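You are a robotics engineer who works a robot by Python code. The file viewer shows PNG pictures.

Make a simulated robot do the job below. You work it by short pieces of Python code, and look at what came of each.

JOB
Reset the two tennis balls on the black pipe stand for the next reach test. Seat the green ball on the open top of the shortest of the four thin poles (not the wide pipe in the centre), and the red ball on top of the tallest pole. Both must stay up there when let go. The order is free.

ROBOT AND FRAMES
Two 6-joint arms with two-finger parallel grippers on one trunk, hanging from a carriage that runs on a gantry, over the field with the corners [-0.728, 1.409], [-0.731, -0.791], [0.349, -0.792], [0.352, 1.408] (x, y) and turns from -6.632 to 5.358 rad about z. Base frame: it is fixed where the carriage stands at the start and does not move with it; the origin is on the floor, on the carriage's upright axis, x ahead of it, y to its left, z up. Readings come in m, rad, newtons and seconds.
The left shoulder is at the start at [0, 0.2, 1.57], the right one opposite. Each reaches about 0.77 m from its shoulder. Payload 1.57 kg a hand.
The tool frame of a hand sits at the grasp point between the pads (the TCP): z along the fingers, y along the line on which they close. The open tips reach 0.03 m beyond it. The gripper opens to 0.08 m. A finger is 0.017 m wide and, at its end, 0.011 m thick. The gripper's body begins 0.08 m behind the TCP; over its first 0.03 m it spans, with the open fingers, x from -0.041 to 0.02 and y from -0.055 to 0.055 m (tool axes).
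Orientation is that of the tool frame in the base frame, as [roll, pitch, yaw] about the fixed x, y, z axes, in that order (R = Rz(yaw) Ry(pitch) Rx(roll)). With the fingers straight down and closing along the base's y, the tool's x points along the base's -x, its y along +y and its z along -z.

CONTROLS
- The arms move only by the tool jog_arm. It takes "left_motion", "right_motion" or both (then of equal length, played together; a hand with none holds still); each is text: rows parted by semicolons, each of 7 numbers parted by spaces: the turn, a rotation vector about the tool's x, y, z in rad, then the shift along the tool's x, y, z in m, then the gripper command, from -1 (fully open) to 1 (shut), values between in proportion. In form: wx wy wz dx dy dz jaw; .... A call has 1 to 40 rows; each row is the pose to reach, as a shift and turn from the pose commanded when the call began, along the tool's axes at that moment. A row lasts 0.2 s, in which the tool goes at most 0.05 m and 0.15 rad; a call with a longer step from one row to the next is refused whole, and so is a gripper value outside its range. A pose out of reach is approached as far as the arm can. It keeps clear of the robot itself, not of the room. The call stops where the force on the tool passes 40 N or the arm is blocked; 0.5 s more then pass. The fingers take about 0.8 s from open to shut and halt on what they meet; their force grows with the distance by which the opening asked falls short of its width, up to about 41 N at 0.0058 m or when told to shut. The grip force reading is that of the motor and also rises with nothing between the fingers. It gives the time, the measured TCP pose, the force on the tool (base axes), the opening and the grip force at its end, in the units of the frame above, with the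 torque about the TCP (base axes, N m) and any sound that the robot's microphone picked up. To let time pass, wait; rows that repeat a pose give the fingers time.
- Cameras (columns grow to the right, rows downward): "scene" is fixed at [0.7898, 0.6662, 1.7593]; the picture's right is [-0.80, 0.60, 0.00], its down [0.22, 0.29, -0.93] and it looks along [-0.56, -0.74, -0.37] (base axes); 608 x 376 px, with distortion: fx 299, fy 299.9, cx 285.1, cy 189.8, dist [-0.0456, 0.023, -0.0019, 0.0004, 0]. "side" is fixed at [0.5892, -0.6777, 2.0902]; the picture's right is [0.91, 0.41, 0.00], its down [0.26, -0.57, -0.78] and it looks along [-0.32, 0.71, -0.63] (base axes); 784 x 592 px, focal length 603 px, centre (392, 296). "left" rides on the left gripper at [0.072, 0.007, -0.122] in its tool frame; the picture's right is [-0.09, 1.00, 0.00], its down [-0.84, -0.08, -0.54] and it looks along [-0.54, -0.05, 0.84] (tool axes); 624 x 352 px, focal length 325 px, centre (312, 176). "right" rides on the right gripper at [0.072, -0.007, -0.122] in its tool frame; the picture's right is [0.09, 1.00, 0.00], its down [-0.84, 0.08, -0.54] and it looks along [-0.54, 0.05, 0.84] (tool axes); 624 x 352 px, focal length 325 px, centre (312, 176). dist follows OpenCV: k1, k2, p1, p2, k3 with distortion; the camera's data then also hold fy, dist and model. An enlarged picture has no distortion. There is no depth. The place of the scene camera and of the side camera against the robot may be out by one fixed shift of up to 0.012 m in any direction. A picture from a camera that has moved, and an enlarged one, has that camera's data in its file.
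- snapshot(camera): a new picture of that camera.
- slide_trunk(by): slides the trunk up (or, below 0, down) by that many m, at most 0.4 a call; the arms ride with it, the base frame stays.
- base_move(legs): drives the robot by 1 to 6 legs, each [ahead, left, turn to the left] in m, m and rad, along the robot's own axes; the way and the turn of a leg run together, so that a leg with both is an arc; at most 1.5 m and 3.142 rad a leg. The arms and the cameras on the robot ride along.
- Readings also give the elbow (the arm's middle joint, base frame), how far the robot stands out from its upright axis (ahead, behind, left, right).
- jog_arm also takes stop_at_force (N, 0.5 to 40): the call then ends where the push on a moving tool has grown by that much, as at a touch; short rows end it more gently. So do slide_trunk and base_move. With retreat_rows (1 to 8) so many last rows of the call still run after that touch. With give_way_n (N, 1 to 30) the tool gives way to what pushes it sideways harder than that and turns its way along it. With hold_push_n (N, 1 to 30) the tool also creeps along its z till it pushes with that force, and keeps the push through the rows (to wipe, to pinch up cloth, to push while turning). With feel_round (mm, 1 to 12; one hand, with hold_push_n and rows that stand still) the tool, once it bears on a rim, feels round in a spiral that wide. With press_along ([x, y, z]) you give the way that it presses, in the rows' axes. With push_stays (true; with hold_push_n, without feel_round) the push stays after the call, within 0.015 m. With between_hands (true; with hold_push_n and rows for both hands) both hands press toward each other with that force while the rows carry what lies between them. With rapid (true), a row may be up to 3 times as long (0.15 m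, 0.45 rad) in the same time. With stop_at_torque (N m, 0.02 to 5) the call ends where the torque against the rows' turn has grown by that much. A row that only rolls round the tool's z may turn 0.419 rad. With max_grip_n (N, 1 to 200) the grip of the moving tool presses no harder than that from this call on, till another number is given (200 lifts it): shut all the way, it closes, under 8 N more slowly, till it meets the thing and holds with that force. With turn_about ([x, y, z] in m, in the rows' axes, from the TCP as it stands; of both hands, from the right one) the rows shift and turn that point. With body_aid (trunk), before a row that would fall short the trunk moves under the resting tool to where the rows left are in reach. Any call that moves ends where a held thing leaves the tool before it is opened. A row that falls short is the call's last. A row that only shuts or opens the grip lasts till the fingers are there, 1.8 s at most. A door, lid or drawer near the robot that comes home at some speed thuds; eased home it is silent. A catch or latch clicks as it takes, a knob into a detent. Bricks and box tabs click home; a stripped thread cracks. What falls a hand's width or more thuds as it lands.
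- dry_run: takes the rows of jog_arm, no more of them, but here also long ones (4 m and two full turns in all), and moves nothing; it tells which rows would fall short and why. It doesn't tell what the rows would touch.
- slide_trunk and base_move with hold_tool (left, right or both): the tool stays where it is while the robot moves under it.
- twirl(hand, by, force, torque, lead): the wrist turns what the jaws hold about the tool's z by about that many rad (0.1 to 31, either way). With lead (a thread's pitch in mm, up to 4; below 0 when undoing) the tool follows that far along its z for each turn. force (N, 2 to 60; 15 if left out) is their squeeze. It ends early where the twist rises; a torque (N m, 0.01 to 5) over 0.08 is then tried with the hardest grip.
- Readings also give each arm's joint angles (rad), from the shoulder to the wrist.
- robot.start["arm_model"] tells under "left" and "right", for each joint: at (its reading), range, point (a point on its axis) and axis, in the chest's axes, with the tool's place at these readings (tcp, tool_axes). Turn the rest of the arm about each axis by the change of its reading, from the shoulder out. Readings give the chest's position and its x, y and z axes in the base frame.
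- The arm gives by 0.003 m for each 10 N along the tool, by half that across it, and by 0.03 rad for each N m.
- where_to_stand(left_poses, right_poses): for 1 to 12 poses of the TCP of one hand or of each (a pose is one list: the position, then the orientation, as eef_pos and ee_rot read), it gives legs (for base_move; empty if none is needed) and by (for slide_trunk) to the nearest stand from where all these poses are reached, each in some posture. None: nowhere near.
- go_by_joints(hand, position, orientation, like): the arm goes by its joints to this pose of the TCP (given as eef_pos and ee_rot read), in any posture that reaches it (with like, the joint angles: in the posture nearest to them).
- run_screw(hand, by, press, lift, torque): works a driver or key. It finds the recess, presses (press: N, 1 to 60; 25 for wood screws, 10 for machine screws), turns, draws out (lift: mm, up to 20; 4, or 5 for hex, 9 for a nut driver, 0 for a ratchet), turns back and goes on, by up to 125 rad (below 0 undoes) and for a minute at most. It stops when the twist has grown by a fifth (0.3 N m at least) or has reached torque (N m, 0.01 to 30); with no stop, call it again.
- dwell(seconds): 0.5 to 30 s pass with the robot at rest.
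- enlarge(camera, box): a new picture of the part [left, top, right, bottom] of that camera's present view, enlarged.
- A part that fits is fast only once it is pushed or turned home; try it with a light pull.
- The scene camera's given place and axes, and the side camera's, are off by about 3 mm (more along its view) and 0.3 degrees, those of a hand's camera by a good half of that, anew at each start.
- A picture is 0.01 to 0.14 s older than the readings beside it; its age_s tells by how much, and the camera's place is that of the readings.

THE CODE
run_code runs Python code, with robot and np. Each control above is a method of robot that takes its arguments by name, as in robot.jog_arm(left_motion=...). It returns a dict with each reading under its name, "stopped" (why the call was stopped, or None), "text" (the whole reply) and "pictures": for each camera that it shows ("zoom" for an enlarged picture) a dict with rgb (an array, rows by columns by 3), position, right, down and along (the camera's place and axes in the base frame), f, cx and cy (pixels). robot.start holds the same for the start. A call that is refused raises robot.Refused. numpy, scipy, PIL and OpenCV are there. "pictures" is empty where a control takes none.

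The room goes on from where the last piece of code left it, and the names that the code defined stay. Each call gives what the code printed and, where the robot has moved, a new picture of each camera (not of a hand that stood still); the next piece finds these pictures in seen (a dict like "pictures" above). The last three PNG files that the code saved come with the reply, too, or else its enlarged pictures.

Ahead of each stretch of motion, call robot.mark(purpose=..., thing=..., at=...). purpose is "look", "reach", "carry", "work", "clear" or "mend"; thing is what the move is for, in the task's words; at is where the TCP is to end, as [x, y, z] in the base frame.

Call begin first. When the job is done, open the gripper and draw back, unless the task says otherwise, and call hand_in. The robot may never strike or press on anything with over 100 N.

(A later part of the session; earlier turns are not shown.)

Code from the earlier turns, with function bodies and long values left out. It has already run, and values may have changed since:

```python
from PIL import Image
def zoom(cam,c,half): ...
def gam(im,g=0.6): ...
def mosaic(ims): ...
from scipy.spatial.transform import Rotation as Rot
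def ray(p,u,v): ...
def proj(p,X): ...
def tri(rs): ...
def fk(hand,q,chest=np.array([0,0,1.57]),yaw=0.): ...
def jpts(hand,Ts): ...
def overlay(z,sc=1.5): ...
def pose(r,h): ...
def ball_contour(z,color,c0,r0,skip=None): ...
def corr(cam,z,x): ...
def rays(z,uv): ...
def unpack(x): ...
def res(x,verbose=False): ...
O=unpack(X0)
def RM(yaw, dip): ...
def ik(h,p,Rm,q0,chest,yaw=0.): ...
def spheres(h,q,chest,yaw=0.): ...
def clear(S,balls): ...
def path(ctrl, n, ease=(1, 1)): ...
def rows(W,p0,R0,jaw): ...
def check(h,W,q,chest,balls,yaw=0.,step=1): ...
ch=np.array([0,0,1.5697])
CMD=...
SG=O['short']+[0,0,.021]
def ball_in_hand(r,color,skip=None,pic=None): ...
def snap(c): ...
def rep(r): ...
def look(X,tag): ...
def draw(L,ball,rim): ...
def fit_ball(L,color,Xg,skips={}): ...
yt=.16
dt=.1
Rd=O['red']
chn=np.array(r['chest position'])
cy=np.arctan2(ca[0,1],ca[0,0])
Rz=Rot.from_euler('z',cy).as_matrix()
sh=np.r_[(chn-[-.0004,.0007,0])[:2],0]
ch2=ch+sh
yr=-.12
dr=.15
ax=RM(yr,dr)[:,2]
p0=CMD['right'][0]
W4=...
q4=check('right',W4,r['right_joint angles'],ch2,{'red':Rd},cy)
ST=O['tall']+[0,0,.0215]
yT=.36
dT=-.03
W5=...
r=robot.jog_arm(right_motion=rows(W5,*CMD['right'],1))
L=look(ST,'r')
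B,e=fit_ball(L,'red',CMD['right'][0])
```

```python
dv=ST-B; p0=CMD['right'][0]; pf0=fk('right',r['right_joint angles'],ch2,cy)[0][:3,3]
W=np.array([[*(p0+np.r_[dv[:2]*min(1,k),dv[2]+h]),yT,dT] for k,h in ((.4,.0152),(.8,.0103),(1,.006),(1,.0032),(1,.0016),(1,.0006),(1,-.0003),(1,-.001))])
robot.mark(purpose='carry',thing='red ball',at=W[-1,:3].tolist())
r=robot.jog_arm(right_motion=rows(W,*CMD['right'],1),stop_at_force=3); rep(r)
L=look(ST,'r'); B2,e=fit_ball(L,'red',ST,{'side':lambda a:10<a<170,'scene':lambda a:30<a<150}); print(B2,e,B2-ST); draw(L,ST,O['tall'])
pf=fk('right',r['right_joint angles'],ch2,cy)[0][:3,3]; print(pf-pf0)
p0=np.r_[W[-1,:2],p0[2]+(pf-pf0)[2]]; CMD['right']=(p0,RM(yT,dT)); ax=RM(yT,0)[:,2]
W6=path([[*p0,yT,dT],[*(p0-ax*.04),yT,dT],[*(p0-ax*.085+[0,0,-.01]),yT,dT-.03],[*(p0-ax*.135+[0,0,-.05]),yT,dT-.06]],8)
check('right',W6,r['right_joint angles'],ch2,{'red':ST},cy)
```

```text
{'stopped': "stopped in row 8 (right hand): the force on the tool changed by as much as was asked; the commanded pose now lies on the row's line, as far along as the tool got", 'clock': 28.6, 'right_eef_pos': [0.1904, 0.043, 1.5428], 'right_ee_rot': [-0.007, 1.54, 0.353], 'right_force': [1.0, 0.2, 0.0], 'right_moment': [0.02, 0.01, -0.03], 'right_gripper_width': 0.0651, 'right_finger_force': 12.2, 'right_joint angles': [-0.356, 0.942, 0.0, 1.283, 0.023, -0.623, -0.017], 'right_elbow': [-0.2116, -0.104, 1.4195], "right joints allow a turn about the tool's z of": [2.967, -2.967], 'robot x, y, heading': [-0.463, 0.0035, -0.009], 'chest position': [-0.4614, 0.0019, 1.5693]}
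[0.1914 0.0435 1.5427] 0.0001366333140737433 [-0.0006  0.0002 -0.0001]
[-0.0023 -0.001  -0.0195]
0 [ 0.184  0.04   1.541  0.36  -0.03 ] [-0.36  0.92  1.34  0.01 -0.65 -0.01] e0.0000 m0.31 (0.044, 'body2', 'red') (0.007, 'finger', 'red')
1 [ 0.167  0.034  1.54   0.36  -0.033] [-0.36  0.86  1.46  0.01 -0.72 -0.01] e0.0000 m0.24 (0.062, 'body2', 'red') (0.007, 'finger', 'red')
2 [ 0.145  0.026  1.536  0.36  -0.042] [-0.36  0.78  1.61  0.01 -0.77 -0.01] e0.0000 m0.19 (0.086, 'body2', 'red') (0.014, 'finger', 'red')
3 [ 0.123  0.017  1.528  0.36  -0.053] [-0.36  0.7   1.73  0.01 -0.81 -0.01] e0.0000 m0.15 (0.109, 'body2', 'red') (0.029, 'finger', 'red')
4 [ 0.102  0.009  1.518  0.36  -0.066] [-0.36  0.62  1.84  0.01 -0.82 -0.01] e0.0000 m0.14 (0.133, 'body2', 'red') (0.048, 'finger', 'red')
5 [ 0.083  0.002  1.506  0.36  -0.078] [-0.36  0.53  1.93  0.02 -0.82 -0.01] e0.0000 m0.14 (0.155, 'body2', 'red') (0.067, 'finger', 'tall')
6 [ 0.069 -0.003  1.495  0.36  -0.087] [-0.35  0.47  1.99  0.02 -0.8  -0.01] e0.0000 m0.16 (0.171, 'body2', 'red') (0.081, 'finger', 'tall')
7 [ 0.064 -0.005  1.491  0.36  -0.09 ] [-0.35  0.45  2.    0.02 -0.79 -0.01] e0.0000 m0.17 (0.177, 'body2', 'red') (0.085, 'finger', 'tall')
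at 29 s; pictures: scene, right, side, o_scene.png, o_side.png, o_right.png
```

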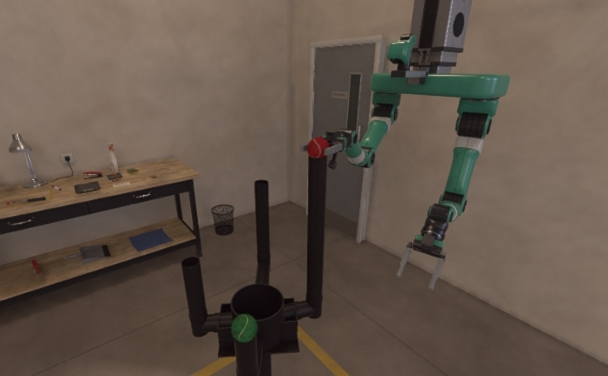

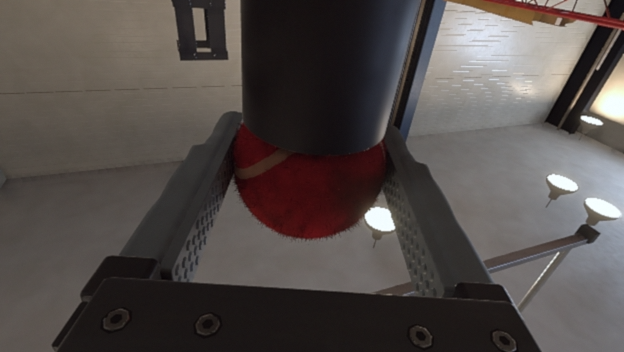

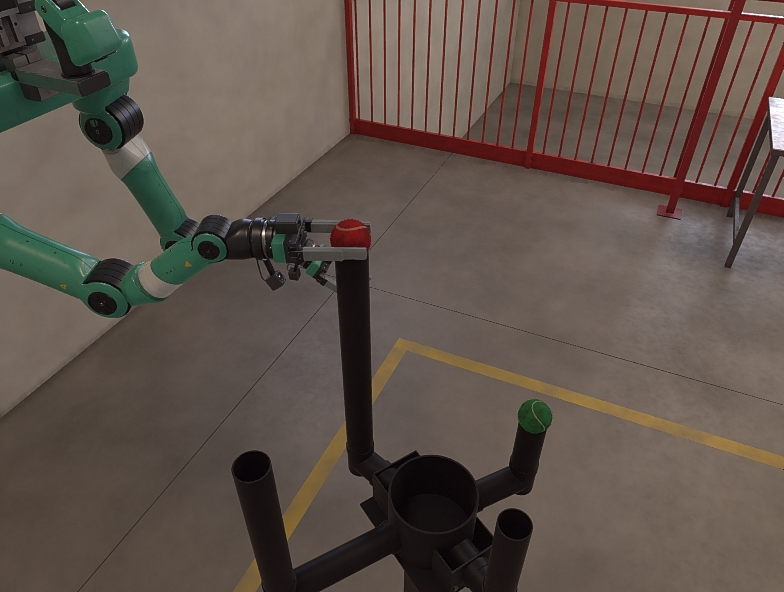

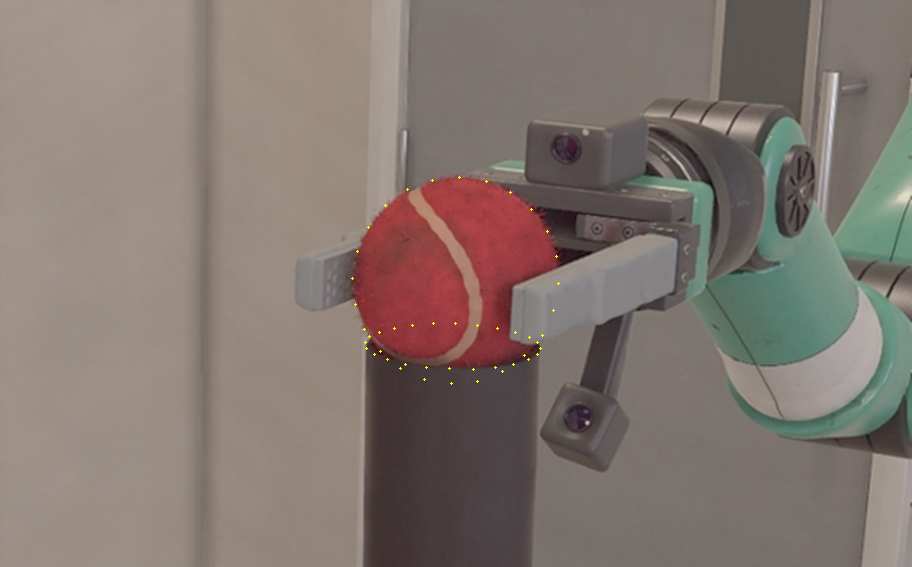

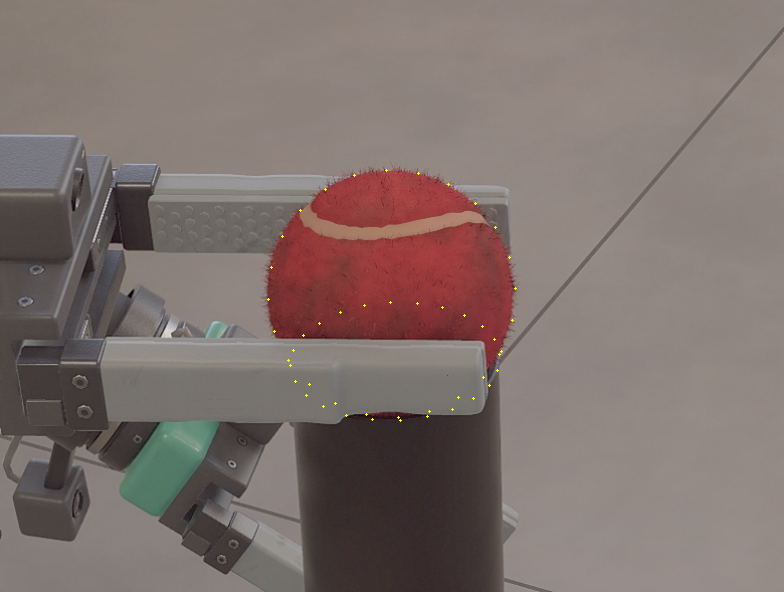

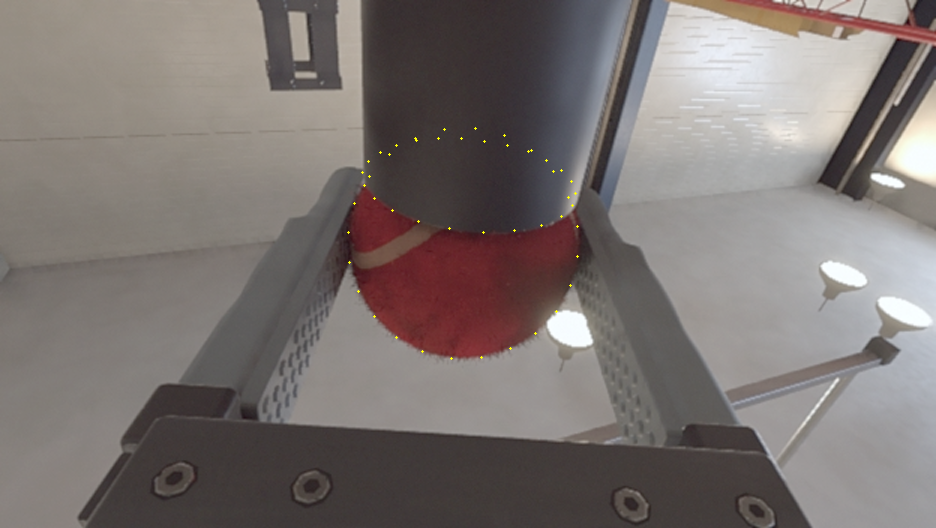

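```python
W6=path([[*p0,yT,dT],[*(p0-ax*.04),yT,dT],[*(p0-ax*.095+[0,0,-.012]),yT,dT-.03],[*(p0-ax*.165+[0,0,-.07]),yT,dT-.06]],9)
check('right',W6,r['right_joint angles'],ch2,{'red':ST},cy,step=4)
robot.mark(purpose='clear',thing='red ball',at=W6[-1,:3].tolist())
r=robot.jog_arm(right_motion='0 0 0 0 0 0 -1; '+rows(W6,*CMD['right'],-1)); print(r['text'])
Lr=look(ST,'r'); Lg=look(SG,'g')
sk={'side':lambda a:45<a<155,'scene':lambda a:30<a<150}
print('red',fit_ball(Lr,'red',ST,sk)[0]-O['tall'],'green',fit_ball(Lg,'green',SG,sk)[0]-O['short'])
Image.fromarray(np.hstack([gam(Lr['scene']['rgb']),gam(Lg['scene']['rgb'])])).save('f1.png')
Image.fromarray(np.hstack([gam(Lr['side']['rgb']),gam(Lg['side']['rgb'])])).save('f2.png')
```

```text
0 [ 0.184  0.04   1.541  0.36  -0.03 ] [-0.36  0.92  1.34  0.01 -0.65 -0.01] e0.0000 m0.31 (0.044, 'body2', 'red') (0.007, 'finger', 'red')
4 [ 0.096  0.007  1.515  0.36  -0.062] [-0.36  0.6   1.87  0.01 -0.84 -0.01] e0.0000 m0.12 (0.139, 'body2', 'red') (0.054, 'finger', 'red')
8 [ 0.036 -0.015  1.471  0.36  -0.09 ] [-0.35  0.33  2.11  0.02 -0.78 -0.01] e0.0000 m0.18 (0.207, 'body2', 'tall') (0.113, 'finger', 'tall')
clock: 31.6
left_eef_pos: [0.0403, 0.3287, 1.2014]
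left_ee_rot: [3.141, 0.998, -2.889]
left_force: [0.0, 0.2, 0.1]
left_moment: [-0.01, -0.01, 0.04]
left_gripper_width: 0.08
left_finger_force: 0.0
left_joint angles: [0.258, 0.208, 0.0, 1.688, -0.003, -0.901, 0.003]
left_elbow: [-0.3663, 0.2265, 1.2792]
right_eef_pos: [0.0361, -0.0158, 1.4739]
right_ee_rot: [-0.017, 1.484, 0.343]
right_force: [0.3, -0.6, 0.0]
right_moment: [0.02, 0.0, -0.02]
right_gripper_width: 0.0801
right_finger_force: 0.1
right_joint angles: [-0.351, 0.335, 0.0, 2.117, 0.023, -0.796, -0.016]
right_elbow: [-0.3382, -0.153, 1.2927]
right joints allow a turn about the tool's z of: [2.967, -2.967]
trunk travel left (down, up): [-0.569, 0.067]
robot x, y, heading: [-0.463, 0.0035, -0.009]
stands out: [0.544, 0.094, 0.39, 0.281]
chest position: [-0.4614, 0.0019, 1.5694]
chest axes: [[1.0, -0.0065, 0.0], [0.0065, 1.0, 0.0], [0.0, 0.0, 1.0]]
red [ 0.     -0.0003  0.0207] green [-0.0001 -0.0009  0.0216]
at 32 s; pictures: scene, right, side, f1.png, f2.png
```

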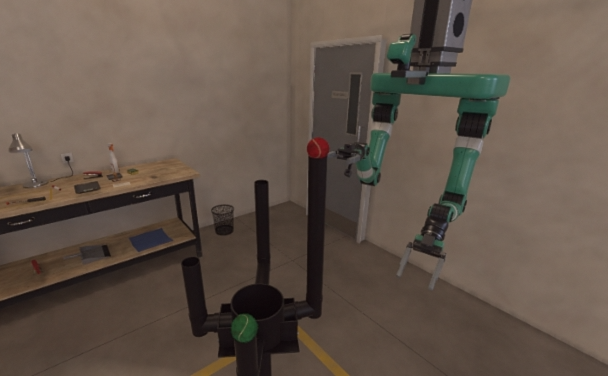

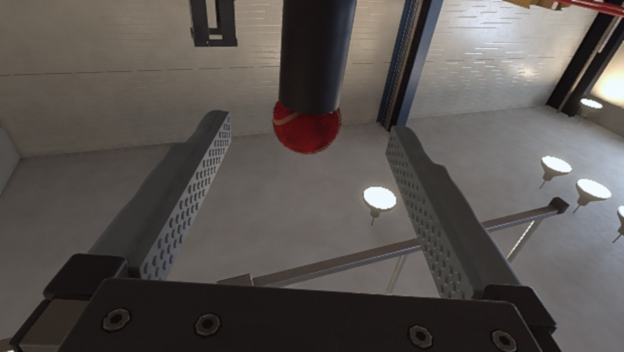

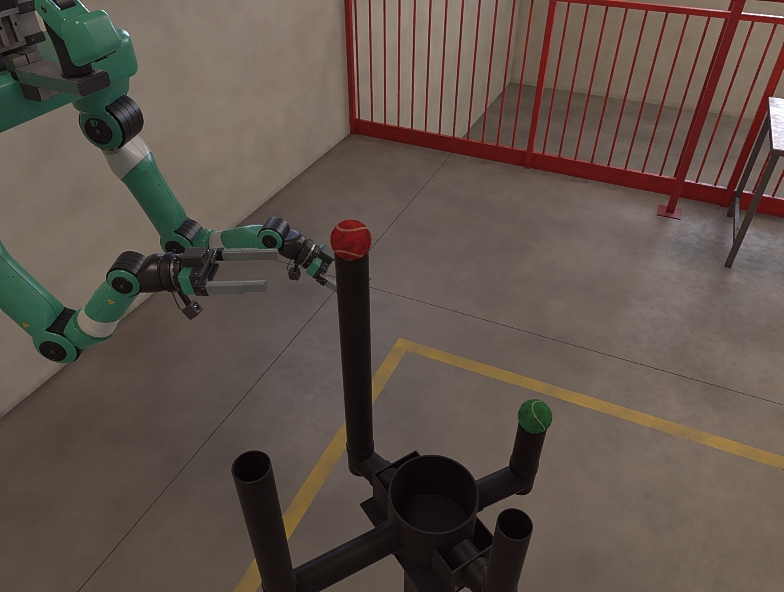

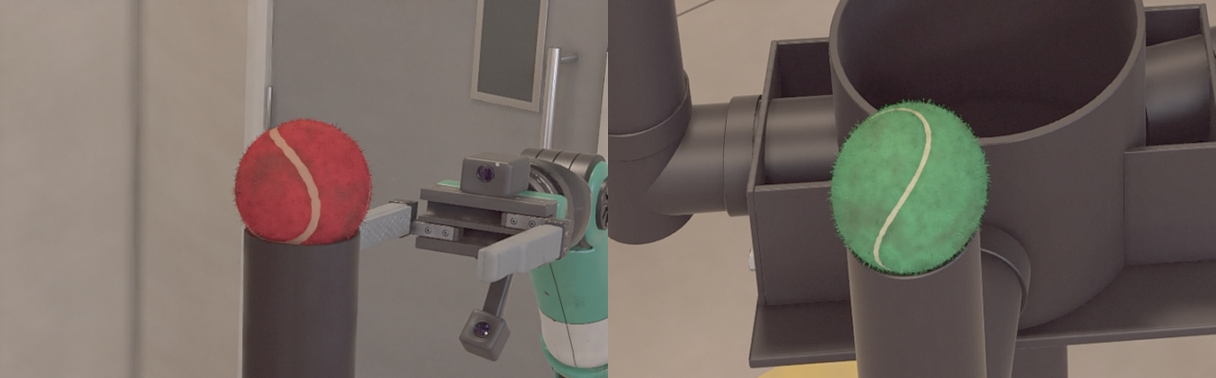

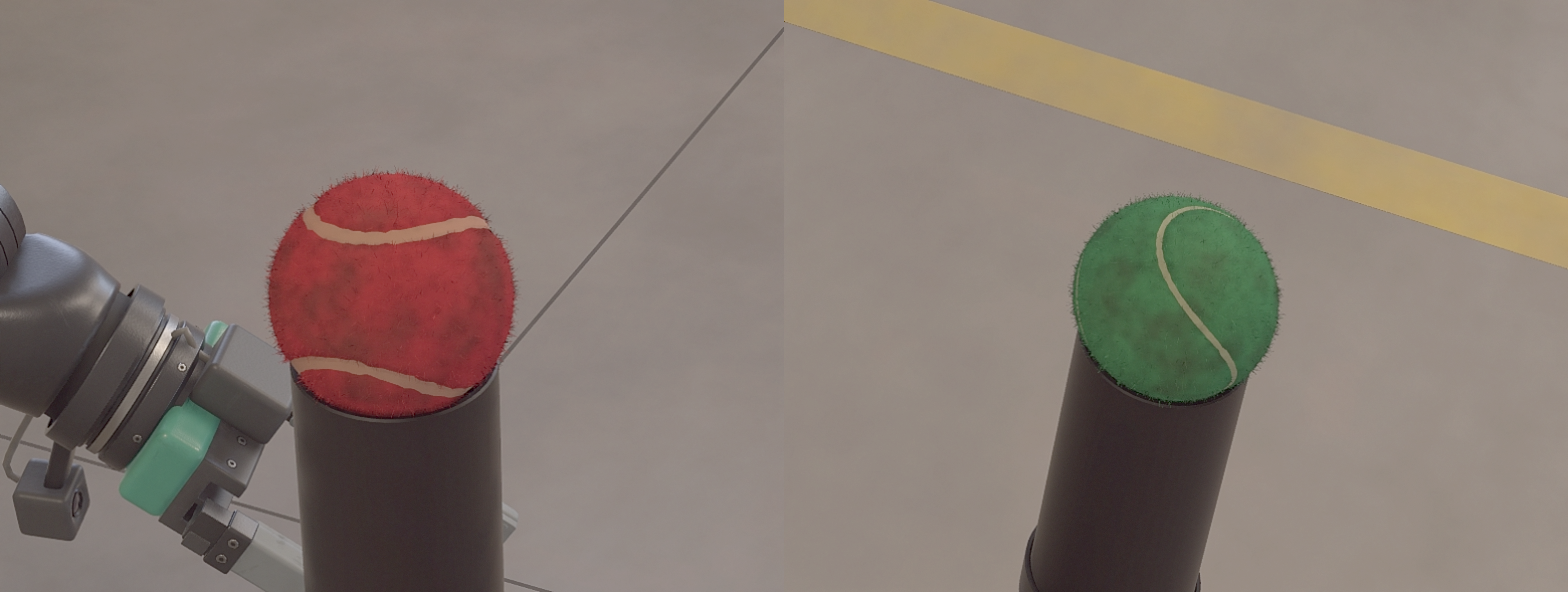

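Request:
hand_in()

```text
Handed in.
```

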